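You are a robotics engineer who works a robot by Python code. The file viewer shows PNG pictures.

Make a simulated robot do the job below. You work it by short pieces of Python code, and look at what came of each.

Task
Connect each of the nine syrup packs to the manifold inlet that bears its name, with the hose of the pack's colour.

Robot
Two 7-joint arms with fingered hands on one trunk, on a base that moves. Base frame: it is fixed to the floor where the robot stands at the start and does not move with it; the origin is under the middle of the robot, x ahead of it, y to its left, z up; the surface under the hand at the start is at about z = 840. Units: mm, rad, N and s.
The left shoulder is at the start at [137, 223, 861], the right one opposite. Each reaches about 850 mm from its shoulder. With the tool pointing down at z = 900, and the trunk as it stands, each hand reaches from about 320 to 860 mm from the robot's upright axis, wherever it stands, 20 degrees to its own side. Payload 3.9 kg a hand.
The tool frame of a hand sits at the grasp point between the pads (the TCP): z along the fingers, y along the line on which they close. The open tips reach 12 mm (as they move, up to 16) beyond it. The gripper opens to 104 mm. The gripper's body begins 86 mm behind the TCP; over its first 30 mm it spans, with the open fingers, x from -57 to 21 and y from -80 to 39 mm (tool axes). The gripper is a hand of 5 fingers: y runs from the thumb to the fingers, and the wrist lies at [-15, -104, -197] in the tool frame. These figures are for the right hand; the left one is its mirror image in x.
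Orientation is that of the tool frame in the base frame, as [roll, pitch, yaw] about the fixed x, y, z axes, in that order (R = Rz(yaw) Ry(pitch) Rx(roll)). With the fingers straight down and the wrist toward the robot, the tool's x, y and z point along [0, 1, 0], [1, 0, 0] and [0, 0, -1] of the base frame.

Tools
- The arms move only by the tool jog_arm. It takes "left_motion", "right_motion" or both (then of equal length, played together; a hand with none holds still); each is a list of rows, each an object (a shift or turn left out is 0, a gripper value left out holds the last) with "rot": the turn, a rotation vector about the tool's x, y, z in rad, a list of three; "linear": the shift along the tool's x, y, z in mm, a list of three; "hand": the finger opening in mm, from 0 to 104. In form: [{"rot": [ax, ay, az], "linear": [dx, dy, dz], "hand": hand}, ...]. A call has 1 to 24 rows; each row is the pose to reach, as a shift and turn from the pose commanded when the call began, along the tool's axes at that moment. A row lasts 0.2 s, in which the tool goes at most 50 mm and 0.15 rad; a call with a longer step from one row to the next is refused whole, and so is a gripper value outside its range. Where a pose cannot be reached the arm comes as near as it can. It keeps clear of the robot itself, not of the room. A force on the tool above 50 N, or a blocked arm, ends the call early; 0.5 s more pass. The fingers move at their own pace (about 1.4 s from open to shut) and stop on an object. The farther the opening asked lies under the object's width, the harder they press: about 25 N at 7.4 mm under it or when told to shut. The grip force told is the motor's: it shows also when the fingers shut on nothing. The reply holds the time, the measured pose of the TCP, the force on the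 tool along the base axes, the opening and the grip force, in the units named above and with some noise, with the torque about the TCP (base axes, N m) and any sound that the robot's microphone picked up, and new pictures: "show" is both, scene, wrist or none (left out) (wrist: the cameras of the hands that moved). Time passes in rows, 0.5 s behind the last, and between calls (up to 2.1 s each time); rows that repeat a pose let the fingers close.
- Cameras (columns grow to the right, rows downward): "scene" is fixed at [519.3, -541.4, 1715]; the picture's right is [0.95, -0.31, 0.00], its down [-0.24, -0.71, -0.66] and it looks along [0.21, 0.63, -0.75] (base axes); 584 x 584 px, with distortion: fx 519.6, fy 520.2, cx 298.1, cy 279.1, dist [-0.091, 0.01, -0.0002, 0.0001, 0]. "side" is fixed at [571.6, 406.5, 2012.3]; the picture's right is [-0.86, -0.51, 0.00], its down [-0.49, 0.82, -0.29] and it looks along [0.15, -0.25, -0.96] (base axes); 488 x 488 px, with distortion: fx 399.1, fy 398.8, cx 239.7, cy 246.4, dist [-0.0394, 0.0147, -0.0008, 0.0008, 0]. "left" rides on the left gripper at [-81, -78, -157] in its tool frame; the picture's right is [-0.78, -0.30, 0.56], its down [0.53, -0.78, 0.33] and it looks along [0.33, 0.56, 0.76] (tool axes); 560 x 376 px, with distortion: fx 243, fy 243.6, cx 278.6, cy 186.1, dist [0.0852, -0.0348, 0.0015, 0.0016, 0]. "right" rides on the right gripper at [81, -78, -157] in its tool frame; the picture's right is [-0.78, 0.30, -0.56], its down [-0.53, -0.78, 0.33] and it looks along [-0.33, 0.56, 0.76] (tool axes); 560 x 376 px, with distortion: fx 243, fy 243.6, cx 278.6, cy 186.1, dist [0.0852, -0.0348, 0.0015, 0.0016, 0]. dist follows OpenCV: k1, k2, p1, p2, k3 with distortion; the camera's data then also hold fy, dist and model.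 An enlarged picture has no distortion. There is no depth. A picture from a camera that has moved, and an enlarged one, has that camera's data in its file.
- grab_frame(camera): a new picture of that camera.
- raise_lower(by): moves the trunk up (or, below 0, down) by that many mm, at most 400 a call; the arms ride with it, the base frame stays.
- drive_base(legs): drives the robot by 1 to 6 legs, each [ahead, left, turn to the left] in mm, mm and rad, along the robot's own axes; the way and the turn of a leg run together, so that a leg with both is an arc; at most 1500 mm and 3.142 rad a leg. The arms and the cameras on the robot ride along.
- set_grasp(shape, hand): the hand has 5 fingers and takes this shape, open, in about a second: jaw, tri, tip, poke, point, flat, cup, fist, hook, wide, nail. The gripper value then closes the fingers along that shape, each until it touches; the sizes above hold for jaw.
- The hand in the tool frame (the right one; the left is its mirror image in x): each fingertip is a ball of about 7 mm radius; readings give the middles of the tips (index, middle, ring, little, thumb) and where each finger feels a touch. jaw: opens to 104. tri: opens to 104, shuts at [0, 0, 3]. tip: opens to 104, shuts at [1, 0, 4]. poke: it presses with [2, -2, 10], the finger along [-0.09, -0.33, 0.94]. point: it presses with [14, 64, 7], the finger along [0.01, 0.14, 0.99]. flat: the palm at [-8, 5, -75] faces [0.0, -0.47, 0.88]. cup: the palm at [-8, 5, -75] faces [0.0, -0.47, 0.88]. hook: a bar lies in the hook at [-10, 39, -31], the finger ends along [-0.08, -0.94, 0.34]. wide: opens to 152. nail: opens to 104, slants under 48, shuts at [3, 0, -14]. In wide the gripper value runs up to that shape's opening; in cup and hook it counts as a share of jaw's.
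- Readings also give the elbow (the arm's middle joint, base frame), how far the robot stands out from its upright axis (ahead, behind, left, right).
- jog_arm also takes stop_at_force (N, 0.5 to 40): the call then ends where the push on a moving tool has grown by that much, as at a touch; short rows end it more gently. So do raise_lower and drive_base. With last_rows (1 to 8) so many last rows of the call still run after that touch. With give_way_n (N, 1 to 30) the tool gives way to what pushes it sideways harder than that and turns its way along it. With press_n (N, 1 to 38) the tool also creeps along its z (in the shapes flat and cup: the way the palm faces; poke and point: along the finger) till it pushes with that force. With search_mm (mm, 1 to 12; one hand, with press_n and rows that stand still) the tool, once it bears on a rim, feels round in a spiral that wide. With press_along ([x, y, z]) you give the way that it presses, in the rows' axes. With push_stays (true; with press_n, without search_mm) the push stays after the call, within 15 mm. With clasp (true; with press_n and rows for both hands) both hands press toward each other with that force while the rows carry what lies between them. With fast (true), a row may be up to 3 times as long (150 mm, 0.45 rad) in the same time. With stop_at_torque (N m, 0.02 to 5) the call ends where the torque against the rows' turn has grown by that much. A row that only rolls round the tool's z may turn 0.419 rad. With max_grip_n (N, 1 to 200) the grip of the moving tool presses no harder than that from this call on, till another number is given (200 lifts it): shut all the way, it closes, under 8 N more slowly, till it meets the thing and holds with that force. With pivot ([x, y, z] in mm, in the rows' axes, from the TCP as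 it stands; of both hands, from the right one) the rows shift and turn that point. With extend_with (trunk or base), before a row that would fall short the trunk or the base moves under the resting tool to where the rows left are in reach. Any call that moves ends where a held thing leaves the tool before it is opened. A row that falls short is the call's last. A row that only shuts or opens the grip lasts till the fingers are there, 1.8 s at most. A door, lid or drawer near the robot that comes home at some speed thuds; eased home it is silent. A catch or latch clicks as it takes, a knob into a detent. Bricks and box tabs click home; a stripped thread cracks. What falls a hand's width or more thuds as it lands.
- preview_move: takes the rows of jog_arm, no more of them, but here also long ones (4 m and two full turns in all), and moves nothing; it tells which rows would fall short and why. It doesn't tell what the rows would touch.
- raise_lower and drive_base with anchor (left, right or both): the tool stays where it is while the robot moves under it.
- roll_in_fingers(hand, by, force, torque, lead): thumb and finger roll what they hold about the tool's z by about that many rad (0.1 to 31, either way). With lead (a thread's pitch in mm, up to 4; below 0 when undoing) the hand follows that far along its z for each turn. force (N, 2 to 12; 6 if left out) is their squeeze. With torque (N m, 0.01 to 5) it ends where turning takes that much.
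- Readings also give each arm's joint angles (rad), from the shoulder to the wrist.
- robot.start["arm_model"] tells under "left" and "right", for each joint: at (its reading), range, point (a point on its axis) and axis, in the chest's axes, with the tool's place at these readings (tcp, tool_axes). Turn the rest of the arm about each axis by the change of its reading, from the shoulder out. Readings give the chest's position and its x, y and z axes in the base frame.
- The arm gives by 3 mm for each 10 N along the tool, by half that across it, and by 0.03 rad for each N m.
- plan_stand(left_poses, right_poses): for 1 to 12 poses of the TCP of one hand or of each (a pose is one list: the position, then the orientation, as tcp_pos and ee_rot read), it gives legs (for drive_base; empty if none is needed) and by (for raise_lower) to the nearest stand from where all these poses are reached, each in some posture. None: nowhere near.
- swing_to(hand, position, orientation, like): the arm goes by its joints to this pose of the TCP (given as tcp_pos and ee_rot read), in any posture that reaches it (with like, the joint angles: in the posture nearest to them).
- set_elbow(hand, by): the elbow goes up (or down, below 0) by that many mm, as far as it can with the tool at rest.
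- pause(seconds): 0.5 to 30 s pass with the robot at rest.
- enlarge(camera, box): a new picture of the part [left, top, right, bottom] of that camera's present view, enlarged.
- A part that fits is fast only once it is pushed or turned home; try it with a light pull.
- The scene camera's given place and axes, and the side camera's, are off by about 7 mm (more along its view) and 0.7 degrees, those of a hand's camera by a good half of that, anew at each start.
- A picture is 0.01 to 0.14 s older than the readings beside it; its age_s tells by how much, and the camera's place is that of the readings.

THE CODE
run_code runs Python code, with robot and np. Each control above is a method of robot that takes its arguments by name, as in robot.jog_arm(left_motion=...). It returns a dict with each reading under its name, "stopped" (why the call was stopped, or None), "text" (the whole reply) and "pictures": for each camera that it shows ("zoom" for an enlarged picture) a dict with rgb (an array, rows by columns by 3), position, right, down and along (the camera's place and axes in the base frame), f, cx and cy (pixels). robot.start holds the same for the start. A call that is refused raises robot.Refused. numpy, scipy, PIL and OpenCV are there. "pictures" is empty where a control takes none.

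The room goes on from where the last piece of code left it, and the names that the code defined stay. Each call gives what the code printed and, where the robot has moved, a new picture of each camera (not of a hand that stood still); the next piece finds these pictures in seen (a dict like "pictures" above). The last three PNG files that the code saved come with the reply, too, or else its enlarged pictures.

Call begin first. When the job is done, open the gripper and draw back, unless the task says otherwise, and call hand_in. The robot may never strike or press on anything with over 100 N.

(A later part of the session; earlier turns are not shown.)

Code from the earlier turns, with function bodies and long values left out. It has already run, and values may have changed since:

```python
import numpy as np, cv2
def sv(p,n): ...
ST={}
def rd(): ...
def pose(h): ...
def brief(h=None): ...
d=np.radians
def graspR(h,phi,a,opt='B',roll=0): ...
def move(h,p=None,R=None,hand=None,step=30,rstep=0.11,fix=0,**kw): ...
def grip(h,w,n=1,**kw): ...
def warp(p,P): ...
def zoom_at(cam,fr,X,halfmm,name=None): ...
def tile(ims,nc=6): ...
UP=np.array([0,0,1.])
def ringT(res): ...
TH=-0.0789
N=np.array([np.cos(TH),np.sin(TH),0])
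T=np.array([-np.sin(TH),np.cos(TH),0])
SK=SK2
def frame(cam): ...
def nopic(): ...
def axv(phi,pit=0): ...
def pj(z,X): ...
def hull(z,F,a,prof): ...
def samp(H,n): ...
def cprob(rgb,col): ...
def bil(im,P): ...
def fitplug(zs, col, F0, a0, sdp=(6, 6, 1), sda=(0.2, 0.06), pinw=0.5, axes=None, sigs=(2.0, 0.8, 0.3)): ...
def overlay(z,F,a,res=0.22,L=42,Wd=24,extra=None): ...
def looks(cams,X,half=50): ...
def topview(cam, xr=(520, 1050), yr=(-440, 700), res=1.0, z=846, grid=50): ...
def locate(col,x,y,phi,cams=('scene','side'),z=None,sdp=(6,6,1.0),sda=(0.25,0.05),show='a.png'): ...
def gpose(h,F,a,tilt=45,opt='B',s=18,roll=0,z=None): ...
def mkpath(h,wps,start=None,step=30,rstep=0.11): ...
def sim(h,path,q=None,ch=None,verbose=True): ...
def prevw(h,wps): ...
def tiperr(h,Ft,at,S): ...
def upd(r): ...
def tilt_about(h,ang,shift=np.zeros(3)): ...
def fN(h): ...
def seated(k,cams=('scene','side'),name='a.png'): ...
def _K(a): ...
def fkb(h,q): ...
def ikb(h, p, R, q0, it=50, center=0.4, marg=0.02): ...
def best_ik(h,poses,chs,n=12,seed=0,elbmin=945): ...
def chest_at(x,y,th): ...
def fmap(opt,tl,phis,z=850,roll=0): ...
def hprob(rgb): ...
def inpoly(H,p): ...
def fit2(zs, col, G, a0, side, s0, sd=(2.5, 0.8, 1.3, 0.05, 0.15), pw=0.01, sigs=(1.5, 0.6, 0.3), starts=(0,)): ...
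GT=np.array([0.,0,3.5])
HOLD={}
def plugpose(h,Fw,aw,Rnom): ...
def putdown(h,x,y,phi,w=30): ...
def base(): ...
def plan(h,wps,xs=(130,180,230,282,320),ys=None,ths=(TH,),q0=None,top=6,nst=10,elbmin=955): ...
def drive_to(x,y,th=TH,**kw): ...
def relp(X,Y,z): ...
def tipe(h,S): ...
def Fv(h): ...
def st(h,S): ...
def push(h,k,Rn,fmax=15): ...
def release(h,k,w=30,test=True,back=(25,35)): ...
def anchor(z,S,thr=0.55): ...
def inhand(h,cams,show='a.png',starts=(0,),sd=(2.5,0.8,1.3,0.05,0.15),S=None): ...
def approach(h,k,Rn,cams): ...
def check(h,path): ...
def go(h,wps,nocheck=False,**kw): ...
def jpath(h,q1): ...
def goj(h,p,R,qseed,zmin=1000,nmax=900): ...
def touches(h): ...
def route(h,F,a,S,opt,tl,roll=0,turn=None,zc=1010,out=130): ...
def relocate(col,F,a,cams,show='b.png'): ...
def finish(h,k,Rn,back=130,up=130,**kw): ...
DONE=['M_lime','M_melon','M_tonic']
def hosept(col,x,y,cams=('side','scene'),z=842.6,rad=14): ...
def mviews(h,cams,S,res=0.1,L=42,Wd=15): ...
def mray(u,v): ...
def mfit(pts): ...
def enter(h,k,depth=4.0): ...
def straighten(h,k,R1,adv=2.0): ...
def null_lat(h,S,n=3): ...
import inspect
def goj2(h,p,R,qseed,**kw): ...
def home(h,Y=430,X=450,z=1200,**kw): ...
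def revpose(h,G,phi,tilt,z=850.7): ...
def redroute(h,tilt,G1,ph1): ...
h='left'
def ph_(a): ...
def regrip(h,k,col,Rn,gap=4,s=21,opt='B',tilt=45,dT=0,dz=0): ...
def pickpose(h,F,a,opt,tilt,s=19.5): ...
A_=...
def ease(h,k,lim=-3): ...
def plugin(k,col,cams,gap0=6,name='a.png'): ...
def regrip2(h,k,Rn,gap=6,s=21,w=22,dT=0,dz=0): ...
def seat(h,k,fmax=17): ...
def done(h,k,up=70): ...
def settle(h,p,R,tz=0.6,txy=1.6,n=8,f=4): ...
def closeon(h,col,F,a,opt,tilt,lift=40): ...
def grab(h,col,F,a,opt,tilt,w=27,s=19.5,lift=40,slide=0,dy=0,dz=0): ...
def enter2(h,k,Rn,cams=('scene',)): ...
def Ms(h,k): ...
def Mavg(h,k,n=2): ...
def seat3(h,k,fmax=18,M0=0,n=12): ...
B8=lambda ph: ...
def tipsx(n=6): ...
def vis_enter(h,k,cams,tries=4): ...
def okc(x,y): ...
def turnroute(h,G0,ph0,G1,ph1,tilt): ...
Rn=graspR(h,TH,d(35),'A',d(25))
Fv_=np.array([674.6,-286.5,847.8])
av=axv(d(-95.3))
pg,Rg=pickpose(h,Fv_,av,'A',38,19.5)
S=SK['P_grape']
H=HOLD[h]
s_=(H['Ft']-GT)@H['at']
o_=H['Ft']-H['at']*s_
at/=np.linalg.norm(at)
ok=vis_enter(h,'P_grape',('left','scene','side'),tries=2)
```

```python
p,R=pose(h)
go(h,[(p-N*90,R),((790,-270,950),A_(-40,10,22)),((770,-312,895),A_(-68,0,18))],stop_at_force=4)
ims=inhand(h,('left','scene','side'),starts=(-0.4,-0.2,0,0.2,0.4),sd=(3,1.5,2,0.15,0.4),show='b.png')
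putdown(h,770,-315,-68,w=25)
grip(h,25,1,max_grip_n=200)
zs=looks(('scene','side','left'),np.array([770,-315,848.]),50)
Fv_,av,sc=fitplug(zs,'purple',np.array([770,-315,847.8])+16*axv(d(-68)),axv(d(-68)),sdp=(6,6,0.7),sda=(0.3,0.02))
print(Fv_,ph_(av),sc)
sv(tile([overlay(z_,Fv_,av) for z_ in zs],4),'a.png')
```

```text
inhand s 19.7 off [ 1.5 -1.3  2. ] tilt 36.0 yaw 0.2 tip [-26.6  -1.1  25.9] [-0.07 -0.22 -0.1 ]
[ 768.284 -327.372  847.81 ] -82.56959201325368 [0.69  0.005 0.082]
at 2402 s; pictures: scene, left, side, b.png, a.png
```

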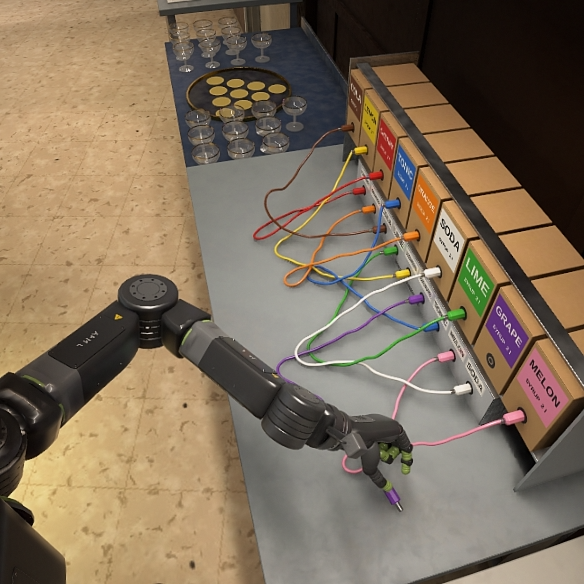

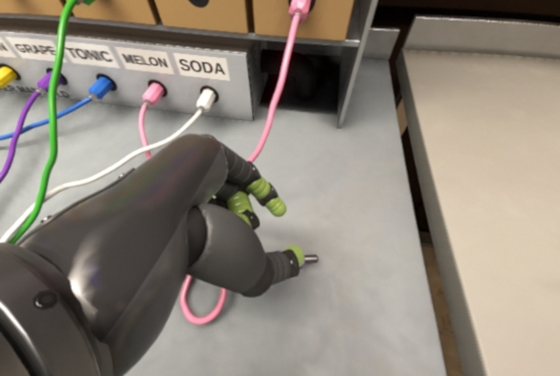

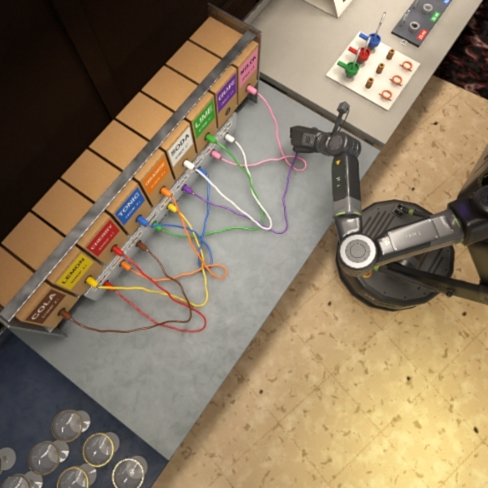

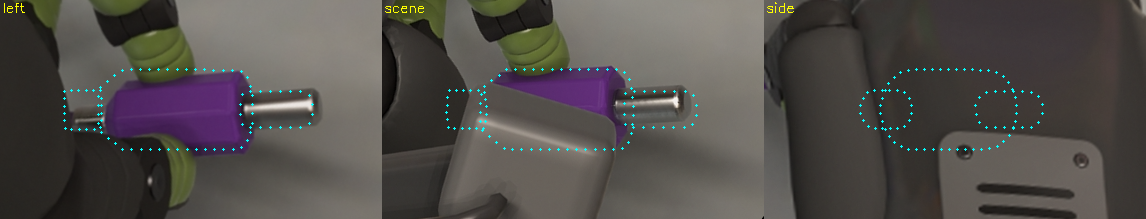

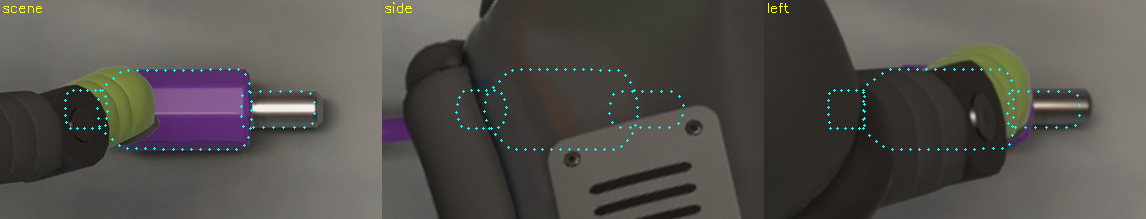

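```python
Fv_=np.array([768.4,-328.3,847.8]); av=axv(d(-82.5))
pg,Rg=pickpose(h,Fv_,av,'A',38,19); pg=pg-UP*0.9
move(h,pg+UP*25,Rg,fix=2,stop_at_force=5)
r=move(h,pg+UP*2.5,Rg,step=5,stop_at_force=4); assert not r['stopped']
for dy in (-1.5,-3,0,1.5):
    e=settle(h,pg+Rg[:,1]*dy,Rg,txy=1.0); print('at',dy,e.round(1),ST[h+'_wrist_force'],touches(h))
    if any(t[2]>9 for t in touches(h)):
        p,R=pose(h); move(h,p+UP*1.0,R); rd()
    grip(h,0,3); rd(); print('  w',ST[h+'_gripper_width'],'g',ST[h+'_grasp_force'],touches(h))
    if ST[h+'_gripper_width']>10.5 and ST[h+'_grasp_force']>20: break
    grip(h,25); rd()
nopic()
```

```text
at -1.5 [ 0.8  0.3 -0.3] [0.0, -0.4, 0.7] []
  w 9.0 g 25.2 [[-0.5, 8.7, 4.3], [0.0, -8.3, 3.0]]
at -3 [-0.7  0.4  0. ] [1.1, 0.8, 1.9] [[5.4, -22.2, 11.5]]
  w 9.2 g 10.8 [[-1.2, 8.3, 4.3], [0.1, -9.6, 3.8]]
at 0 [ 0.5  0.  -0.3] [0.2, 0.7, 2.3] [[5.0, -22.1, 11.5]]
  w 11.3 g 11.7 [[0.2, 9.2, 2.1], [-0.9, -7.6, 3.9]]
at 1.5 [-0.3 -0.2  0.1] [-0.8, -0.7, 0.0] []
  w 7.7 g 24.7 [[-1.5, 6.3, 4.6], [0.4, -9.6, 3.3]]
at 2445 s; pictures: scene, left, side, a.png
```

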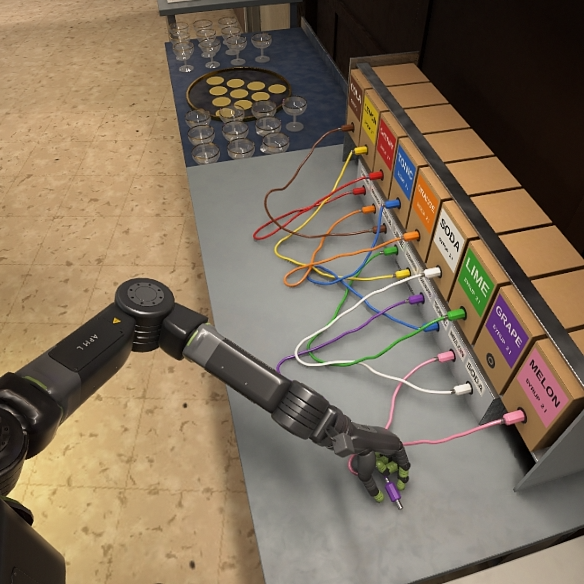

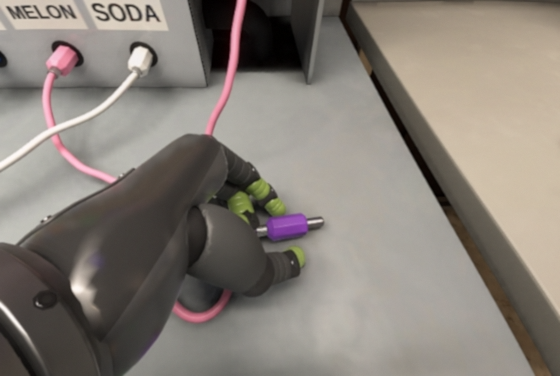

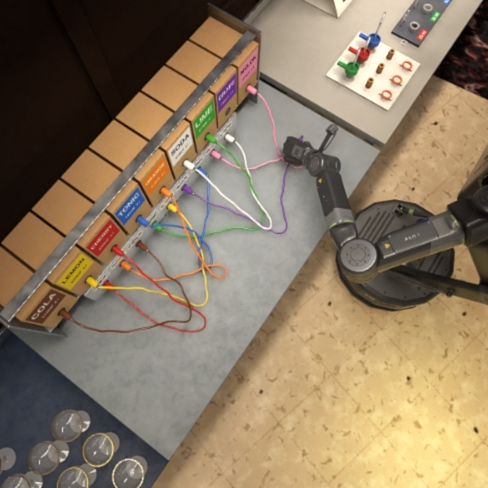

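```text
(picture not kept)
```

```python
p,R=pose(h); move(h,p+UP*3,R)
zs=looks(('scene','left'),Fv_-16*av,50)
F2,a2,sc=fitplug(zs,'purple',Fv_,av,sdp=(4,4,0.7),sda=(0.2,0.02)); print(F2,ph_(a2),sc)
sv(tile([overlay(z_,F2,a2) for z_ in zs],4),'a.png')
Fv_=np.r_[F2[:2],847.8]; av=axv(d(ph_(a2)))
pg,Rg=pickpose(h,Fv_,av,'A',38,19.5)
for dy,dz in ((-2.5,-0.2),(-3.5,0.0),(-2,-0.3)):
    e=settle(h,pg+Rg[:,1]*dy+UP*dz,Rg,tz=0.45,txy=1.1,n=10); print('at',dy,e.round(1),ST[h+'_wrist_force'],touches(h))
    grip(h,0,3); rd(); print('  w',ST[h+'_gripper_width'],'g',ST[h+'_grasp_force'],touches(h))
    if ST[h+'_gripper_width']>10 and ST[h+'_grasp_force']>20: break
    if dy!=-2: grip(h,25); rd()
```

```text
[ 770.787 -326.04   846.994] -94.50973866461585 [0.565 0.509]
at -2.5 [ 0.5 -0.2  0. ] [0.0, 0.4, 0.6] [[4.5, -21.7, 12.0]]
  w 8.7 g 10.9 [[-0.9, 7.1, 4.0], [0.1, -10.2, 4.0]]
at -3.5 [ 1.  -0.2 -0.9] [0.6, 0.5, 2.4] [[4.6, -22.1, 11.7]]
  w 7.3 g 10.9 [[-3.1, 7.0, 5.1], [-0.9, -10.3, 3.9]]
at -2 [-0.2  0.1 -0.4] [-0.2, -0.3, 2.6] [[4.7, -22.5, 11.4]]
  w 3.7 g 25.2 [[-1.7, 8.6, 4.9], [-0.1, -9.6, 4.5]]
at 2470 s; pictures: scene, left, side, a.png
```

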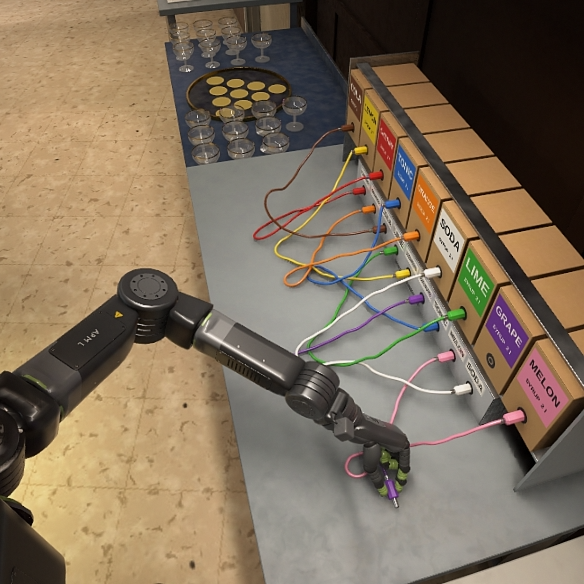

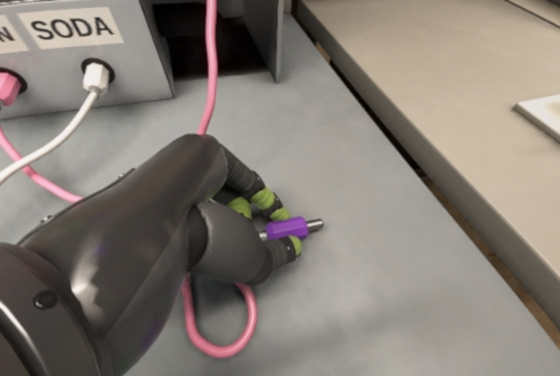

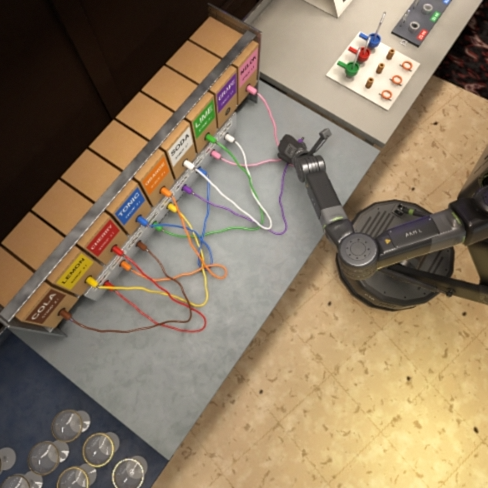

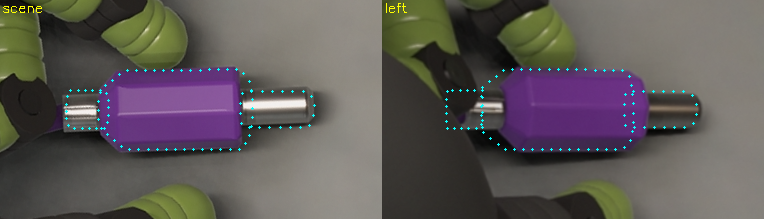

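```python
grip(h,22); p,R=pose(h); move(h,p+UP*30,R,step=6)
p,R=pose(h); move(h,p+np.array([-10,25,15]),R)
zs=looks(('scene','left'),Fv_-16*av,50)
F2,a2,sc=fitplug(zs,'purple',Fv_,av,sdp=(4,4,0.7),sda=(0.2,0.02)); print(F2,ph_(a2),sc)
sv(tile([overlay(z_,F2,a2) for z_ in zs],4),'b.png')
Fv_=np.r_[F2[:2],847.8]; av=axv(d(ph_(a2)))
ROLL=4; pg,Rg=pickpose(h,Fv_,av,'A',37,19.5); ROLL=0
move(h,pg+UP*25,Rg,fix=2,stop_at_force=5)
r=move(h,pg+UP*2.5,Rg,step=5,stop_at_force=4); assert not r['stopped']
e=settle(h,pg+UP*0.1-Rg[:,1]*0.7,Rg,tz=0.5,txy=1.2,n=10); print('at',e.round(1),ST[h+'_wrist_force'],touches(h),ST[h+'_gripper_width'])
ok=closeon(h,'purple',Fv_,av,'A',37,35)
if ok: ims=inhand(h,('left','scene','side')); tipsx(6)
```

```text
[ 777.144 -310.206  847.908] -94.41728509292642 [-0.002  0.315]
at [-0.6 -0.1  0.4] [0.7, 0.3, -0.1] [[-0.5, 9.0, 4.3], [0.3, -8.2, 1.4]] 18.1
closed w 12.3 g 25.1 F [-0.4, -0.1, 0.7] [[-0.7, 9.1, 4.9], [0.8, -7.1, 2.0]]
lifted w 12.2 g 25.0 F [0.1, 0.3, 0.2] [[-0.6, 9.1, 3.7], [0.1, -6.8, 2.3]]
inhand s 15.5 off [1.  0.8 1. ] tilt 45.6 yaw -0.5 tip [-20.3   0.5  26.3] [0.18 0.05 0.05]
[[ -1.   -1.   -1.   -1.   -1.   -1. ]
 [  0.4   0.4   0.4   0.4   0.4   0.4]
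 [ 12.9  12.9  12.9  12.9  12.9  12.9]
 [-12.3 -12.3 -12.3 -12.3 -12.3 -12.3]
 [ 12.2  12.2  12.2  12.2  12.2  12.2]
 [ 24.9  24.9  25.3  24.5  25.1  25.4]]
at 2489 s; pictures: scene, left, side, b.png, a.png
```

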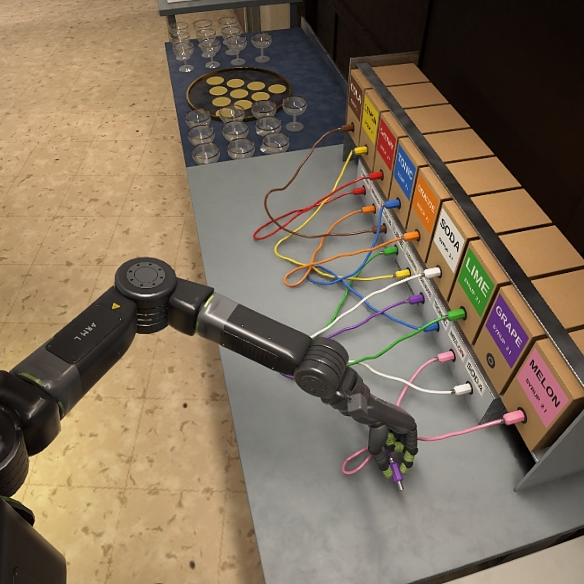

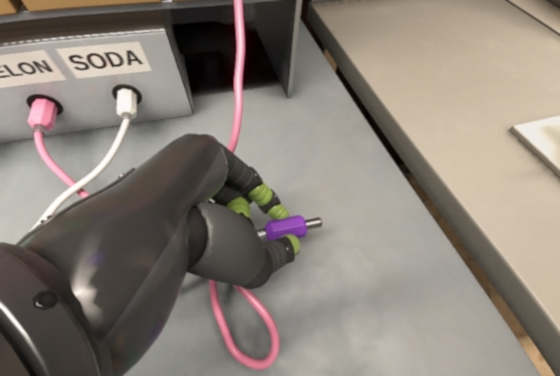

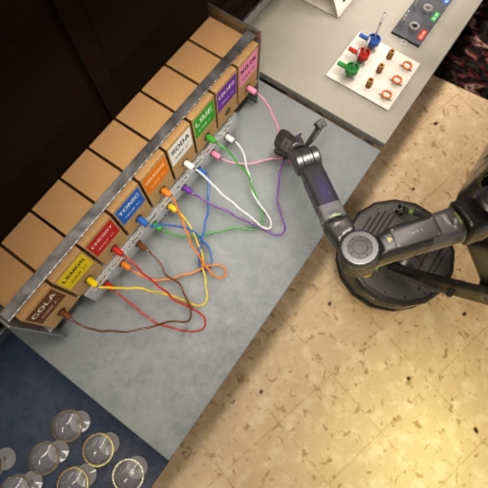

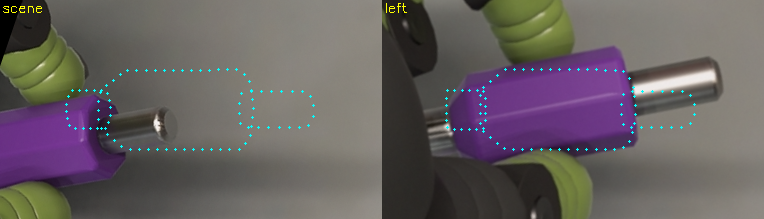

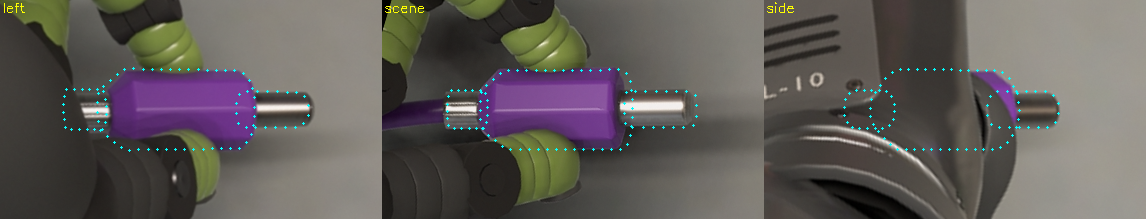

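```python
go(h,[((775,-285,950),A_(-70,8,38)),((805,-245,990),A_(-38,16,38)),((855,-205,1003),A_(-4.5,25,38))],stop_at_force=3)
ims=inhand(h,('left','scene','side'),starts=(-0.3,-0.15,0,0.15,0.3),sd=(3,1.5,2,0.08,0.3),show='b.png')
Rn=graspR(h,TH,d(38),'A',d(25))
ims=approach(h,'P_grape',Rn,('left','scene','side')); brief(h)
```

```text
inhand s 15.3 off [0.3 0.9 0.5] tilt 41.1 yaw -5.2 tip [-22.3  -1.8  23.8] [-0.2   0.24  0.19]
anchor [('left', 2.0), ('scene', 0.2), ('side', 0.4)]
inhand s 15.0 off [0.4 3.1 1.1] tilt 36.4 yaw -5.5 tip [-23.6   0.3  22.3] [0.29 0.26 0.13]
anchor [('left', 2.2), ('scene', 0.2), ('side', 0.3)]
inhand s 15.1 off [0.2 0.6 0.3] tilt 31.9 yaw 0.0 tip [-25.4   0.6  19.7] [0.25 0.14 0.12]
  tip [-7.   1.7  3.5] [6.5 1.7] F [ 0.3  0.1 -0. ] w 11.1 g 25.0 
left p [940.2, -204.1, 1000.1] rot [-2.631, 0.528, -2.846] F [-0.5, 0.4, 0.0] w 11.1 g 25.0 q [1.602, 0.464, -1.37, 0.939, 0.956, -1.454, 2.438] elb [552.2, -97.2, 1147.1]
at 2512 s; pictures: scene, left, side, b.png, a.png
```

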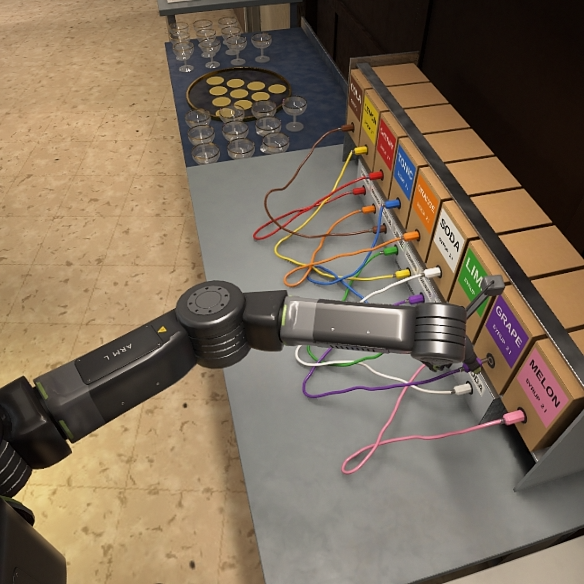

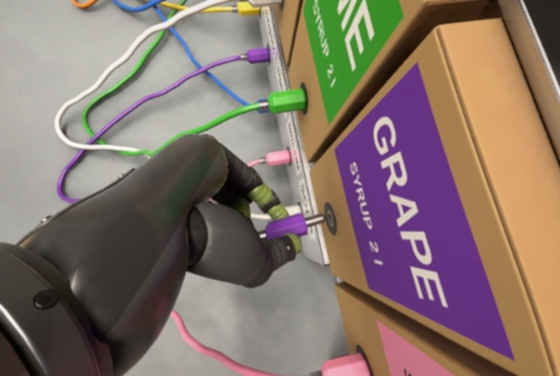

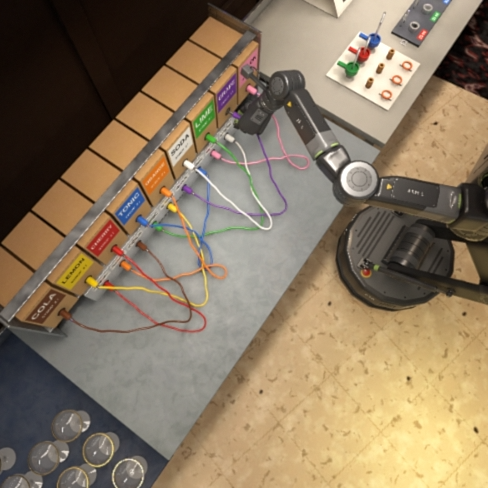

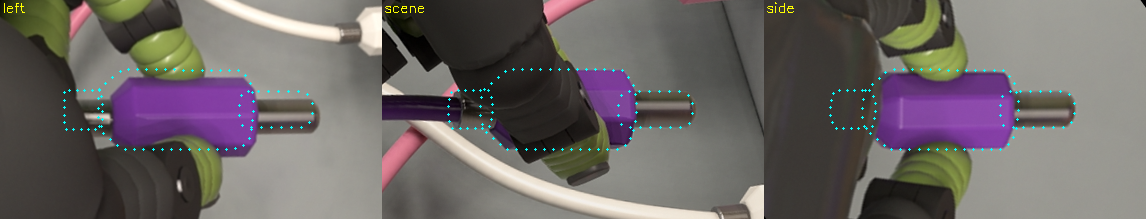

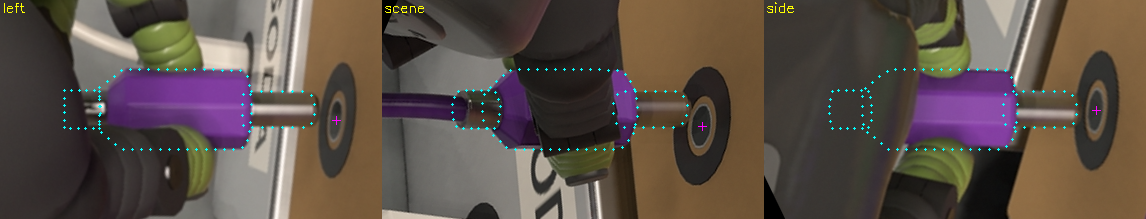

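```python
H=HOLD[h]; s_=(H['Ft']-GT)@H['at']; o_=H['Ft']-H['at']*s_
at=np.array([-np.cos(d(29)),np.sin(d(-2)),np.sin(d(29))]); at/=np.linalg.norm(at); H['at']=at; H['Ft']=o_+at*s_
move(h,*plugpose(h,S-N*20,N,Rn),stop_at_force=4); rd()
ok=vis_enter(h,'P_grape',('left','scene','side'),tries=2)
if ok: F2,a2=plugin('P_grape','purple',('scene','side','left'),gap0=8,name='b.png')
```

```text
anchor [('left', 2.1), ('scene', 0.3), ('side', 0.4)]
inhand s 14.1 off [0.2 1.3 0.6] tilt 30.2 yaw -4.6 tip [-24.8  -1.1  18.7] [0.24 0.17 0.12]
  tip [-5.2 -0.6 -0.7] [-2.8  0. ] F [ 0.  -0.2 -0. ] w 11.2 g 24.9 
STOP stopped in row 10 (left hand): the force on the tool changed by as much as was asked; the commanded pose now lies on the row's line, as far along as the tool got
  tip [ 5.6 -0.7  0.1] [-2.8 -0.3] F [-3.4 -0.6 -0.7] w 11.3 g 25.1 
F-S -9.4 -0.9 -0.9 yaw,pitch [-6.8 -1.3] [ 0.067 -0.069  0.042]
at 2520 s; pictures: scene, left, side, a.png, b.png
```

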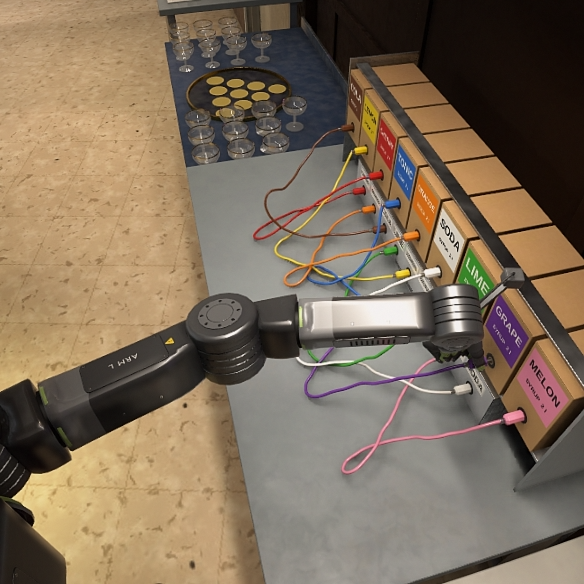

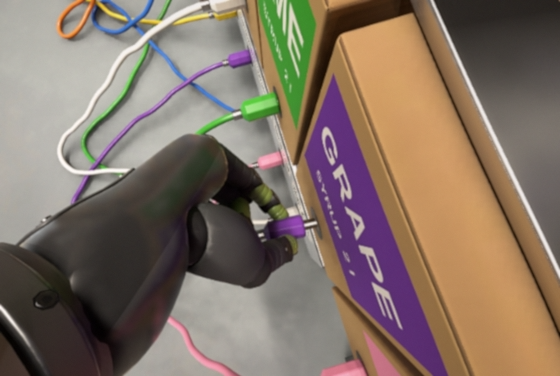

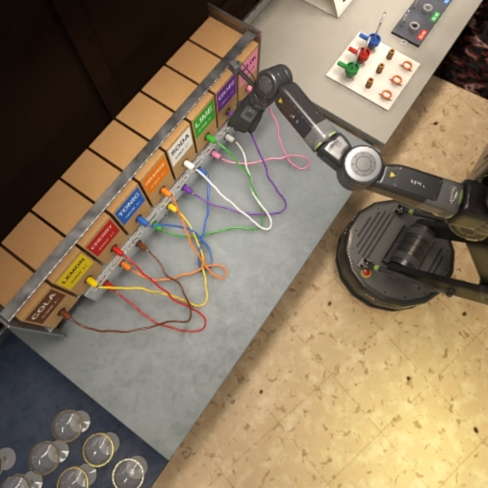

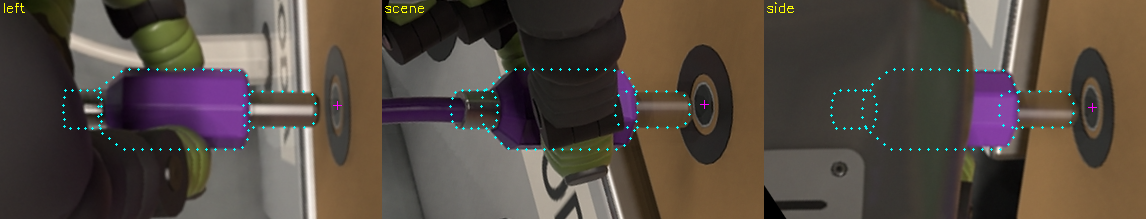

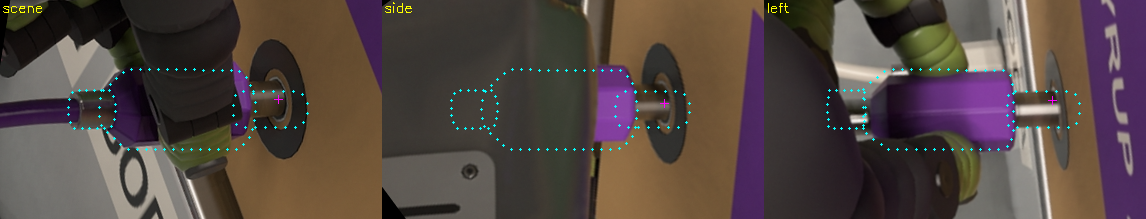

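```python
ok=seat3(h,'P_grape',fmax=15,n=10); brief(h)
```

```text
M [-33.  -8.]  tip [ 7.5  0.9 -0.7] [-2.9 -0.3] F [-4.5 -0.9 -0.2] w 11.1 g 25.4 
  M [-18.   9.]  tip [8.1 0.  0.6] [-2.9 -0.2] F [-11.   -1.5  -0.6] w 10.8 g 25.3 
  M [-20.  78.]  tip [ 8.6 -0.4  0.4] [-2.8 -0.1] F [-11.6  -0.2   0.5] w 10.8 g 25.0 
  M [-4.  1.]  tip [11.7 -1.4 -0.2] [-2.9 -0.2] F [-11.2  -2.    0.9] w 10.8 g 24.8 
  M [-44.  12.]  tip [11.2 -1.4 -0.2] [-2.9 -0.2] F [-12.3  -0.7   1.2] w 10.8 g 24.6 
  M [-18.   0.]  tip [11.3 -1.6 -0.3] [-2.9 -0.2] F [-13.4  -2.    0.5] w 11.2 g 25.2 
  M [-20.  28.]  tip [12.8 -2.5 -0.5] [-2.9 -0.1] F [-10.5  -1.1   2.4] w 11.2 g 25.2 
  M [  1. -18.]  tip [15.5 -2.1 -0.9] [-3.  -0.2] F [-10.6  -1.3   1.9] w 11.3 g 24.9 
  M [44. 47.]  tip [15.9 -2.1 -0.7] [-2.9 -0.3] F [-12.4  -0.5   1.6] w 10.9 g 25.2 
  M [11.  7.]  tip [16.  -2.1 -0.6] [-2.9 -0.3] F [-11.9   0.5   1.1] w 10.9 g 24.7 
snap False
left p [964.3, -205.2, 997.8] rot [-2.662, 0.437, -2.963] F [-11.8, 1.4, 1.1] w 10.9 g 24.7 q [1.644, 0.262, -1.337, 0.473, 1.018, -1.379, 2.075] elb [564.7, -163.1, 1159.7]
at 2538 s; pictures: scene, left, side
```

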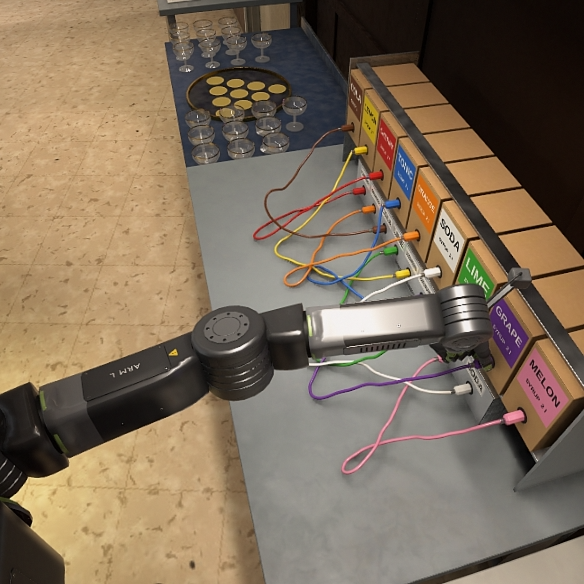

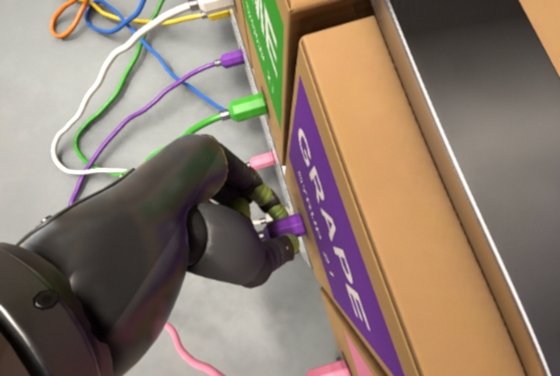

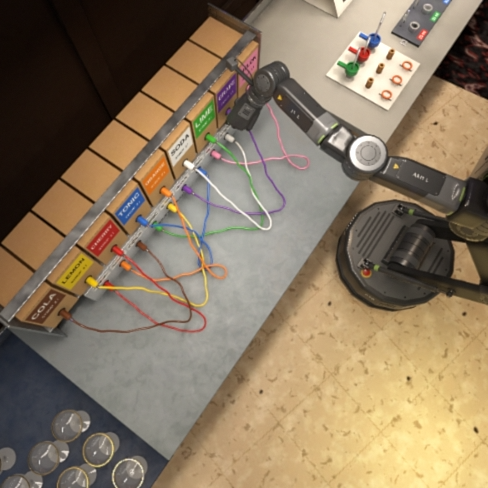

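```python
F2,a2=plugin('P_grape','purple',('scene','side','left'),gap0=1,name='b.png')
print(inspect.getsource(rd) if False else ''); print(touches(h))
```

```text
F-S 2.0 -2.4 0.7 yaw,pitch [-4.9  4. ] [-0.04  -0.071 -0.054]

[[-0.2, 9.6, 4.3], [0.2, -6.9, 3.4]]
at 2538 s; pictures: b.png
```

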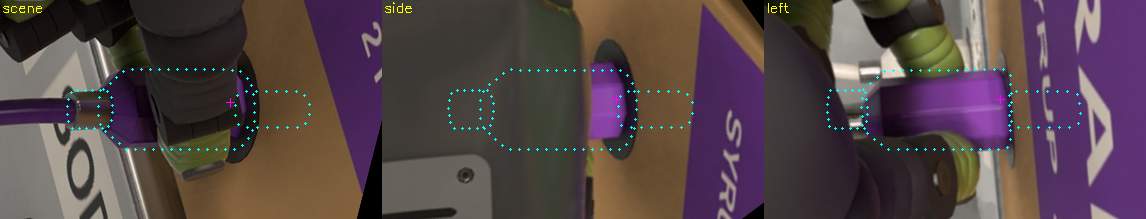

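```python
for i in range(3):
    p,R=pose(h); r=move(h,p+N*2.0,R,step=1,stop_at_force=8); print(r.get('heard')); rd(); st(h,S)
    if -Fv(h)[0]>15: break
done(h,'P_grape')
home('left',Y=400,X=400,z=1170)
seated('P_grape',name='c.png'); print(DONE,len(DONE))
```

```text
None
  tip [17.2 -1.7  0.1] [-2.6 -0.3] F [-16.2  -0.7   2.4] w 11.0 g 24.8 
pull test
  tip [13.  -2.  -0.9] [-2.8  0.3] F [4.2 1.7 3.2] w 11.0 g 24.4 
SHORT left [4.701 0.004]
jpath min z 1092 max N 812
left q [ 1.62  1.23 -1.07  1.7   1.7  -1.56  0.47]
jpath min z 1100 max N 676
left q [ 1.49  1.66 -0.88  1.85  2.24 -1.26 -1.55]
['M_lime', 'M_melon', 'M_tonic', 'M_lemon', 'M_grape', 'M_soda', 'P_soda', 'M_cherry', 'M_cola', 'M_orange', 'P_cherry', 'P_lemon', 'P_cola', 'P_tonic', 'P_orange', 'P_lime', 'P_melon', 'P_grape'] 18
at 2561 s; pictures: scene, left, side, c.png
```

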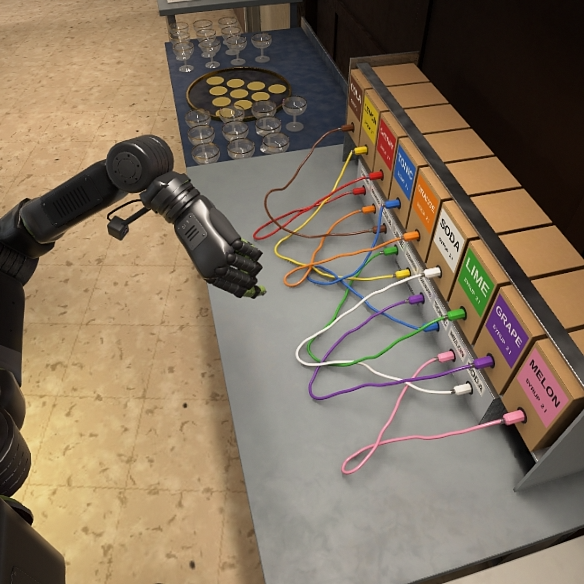

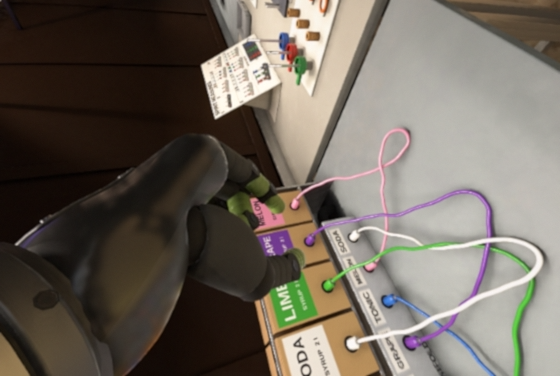

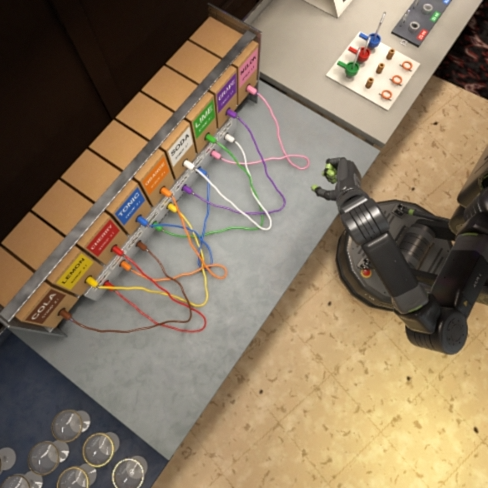

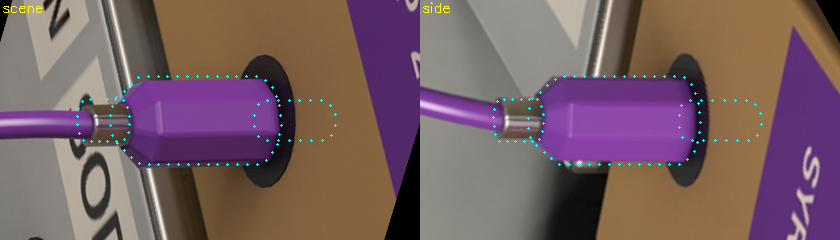

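```python
grip('left',80); grip('right',80)
drive_to(40,-300)
robot.pause(seconds=5); rd()
COL={'cola':'brown','lemon':'yellow','cherry':'red','tonic':'blue','orange':'orange','soda':'white','lime':'green','grape':'purple','melon':'pink'}
def allviews(cam):
    fr=frame(cam); o=[]
    for pre in 'PM':
        for nm in COL:
            k=pre+'_'+nm; z=zoom_at(cam,fr,SK[k]-N*14,45)
            im=overlay(z,SK[k],N,res=0.3,L=36,Wd=19); cv2.putText(im,k,(2,im.shape[0]-5),0,0.5,(255,255,0),1); o.append(im)
    return tile(o,6)
sv(allviews('side'),'a.png'); sv(allviews('scene'),'b.png')
# front view of the panel with labels
C=(SK['P_cola']+SK['P_melon'])/2; C[2]=985
s=np.arange(-480,480,0.7); t=np.arange(-150,150,0.7)
P=C+s[None,:,None]*(-T)+t[:,None,None]*(-UP)
out=np.zeros(P.shape[:2]+(3,),np.uint8); fr=frame('scene')
for j0 in range(0,len(s),343):
    Pj=P[:,j0:j0+343]; z=zoom_at('scene',fr,Pj.reshape(-1,3).mean(0),190); out[:,j0:j0+343]=warp(z,Pj)
sv(out,'c.png')
```

```text
base [  34.    -299.8     -0.077] None
at 2572 s; pictures: scene, right, left, side, a.png, b.png, c.png
```

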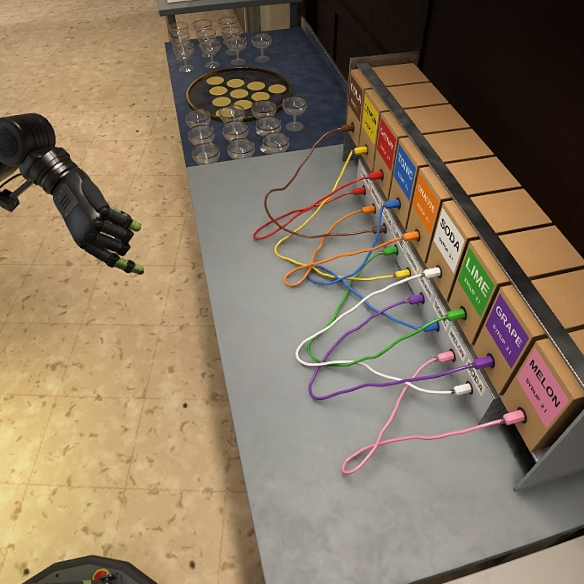

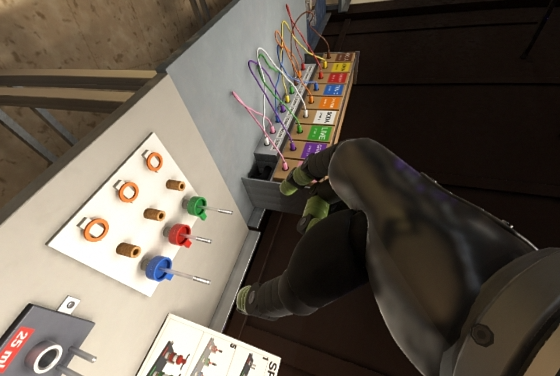

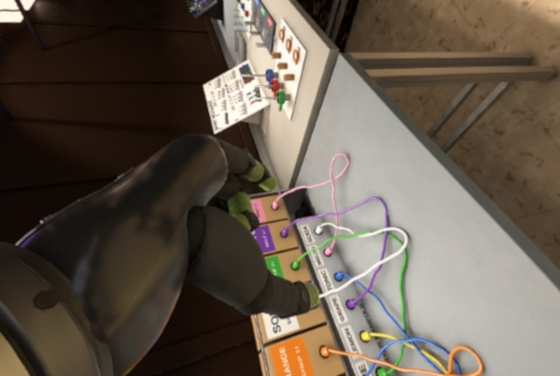

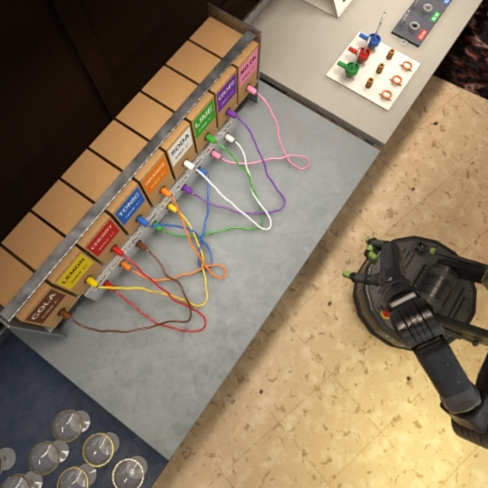

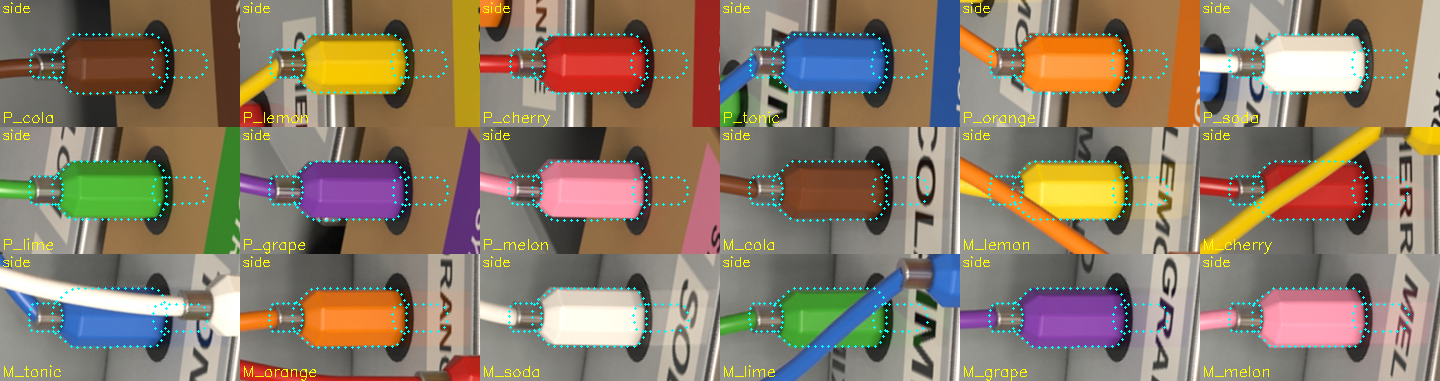

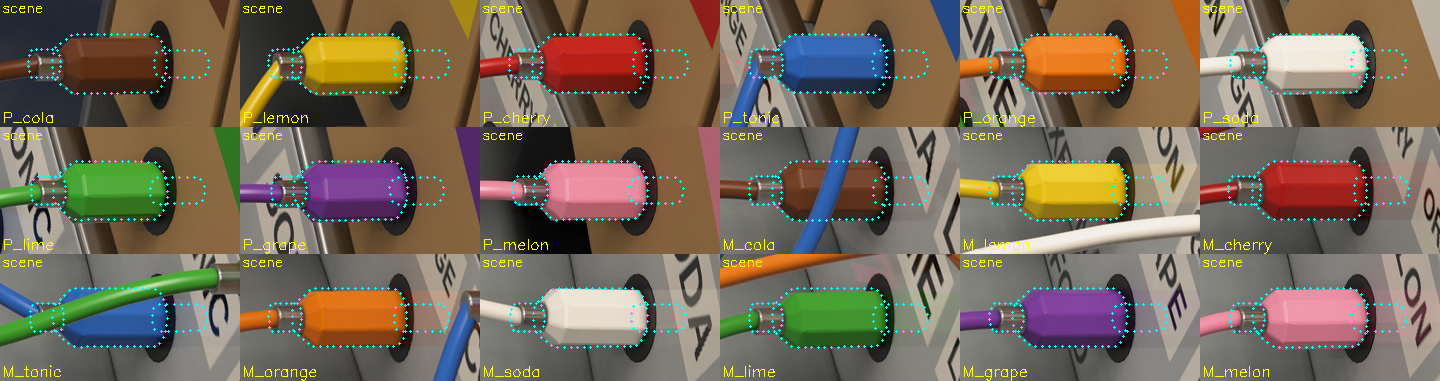

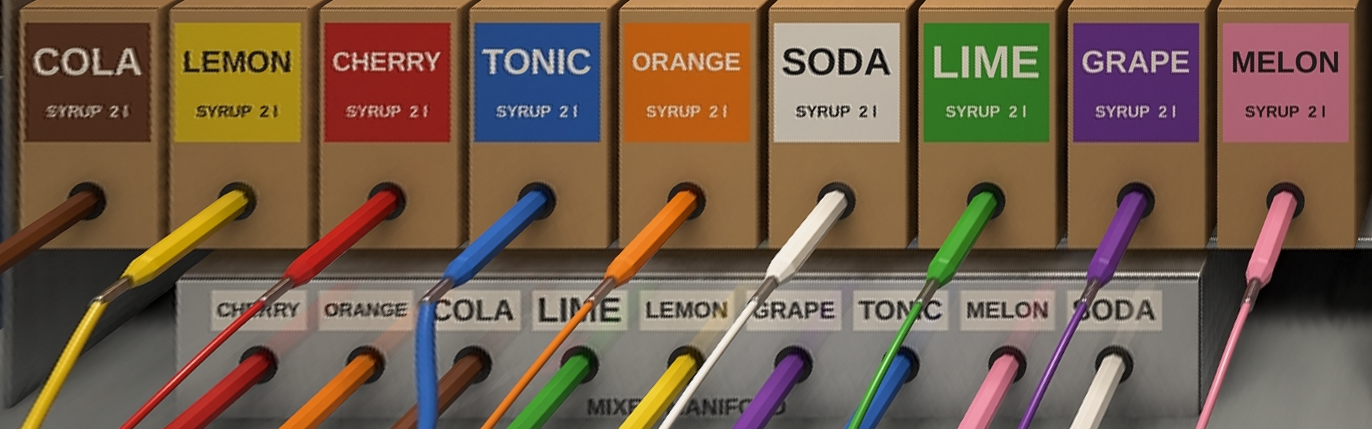

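Request:
hand_in()

```text
Handed in.
```

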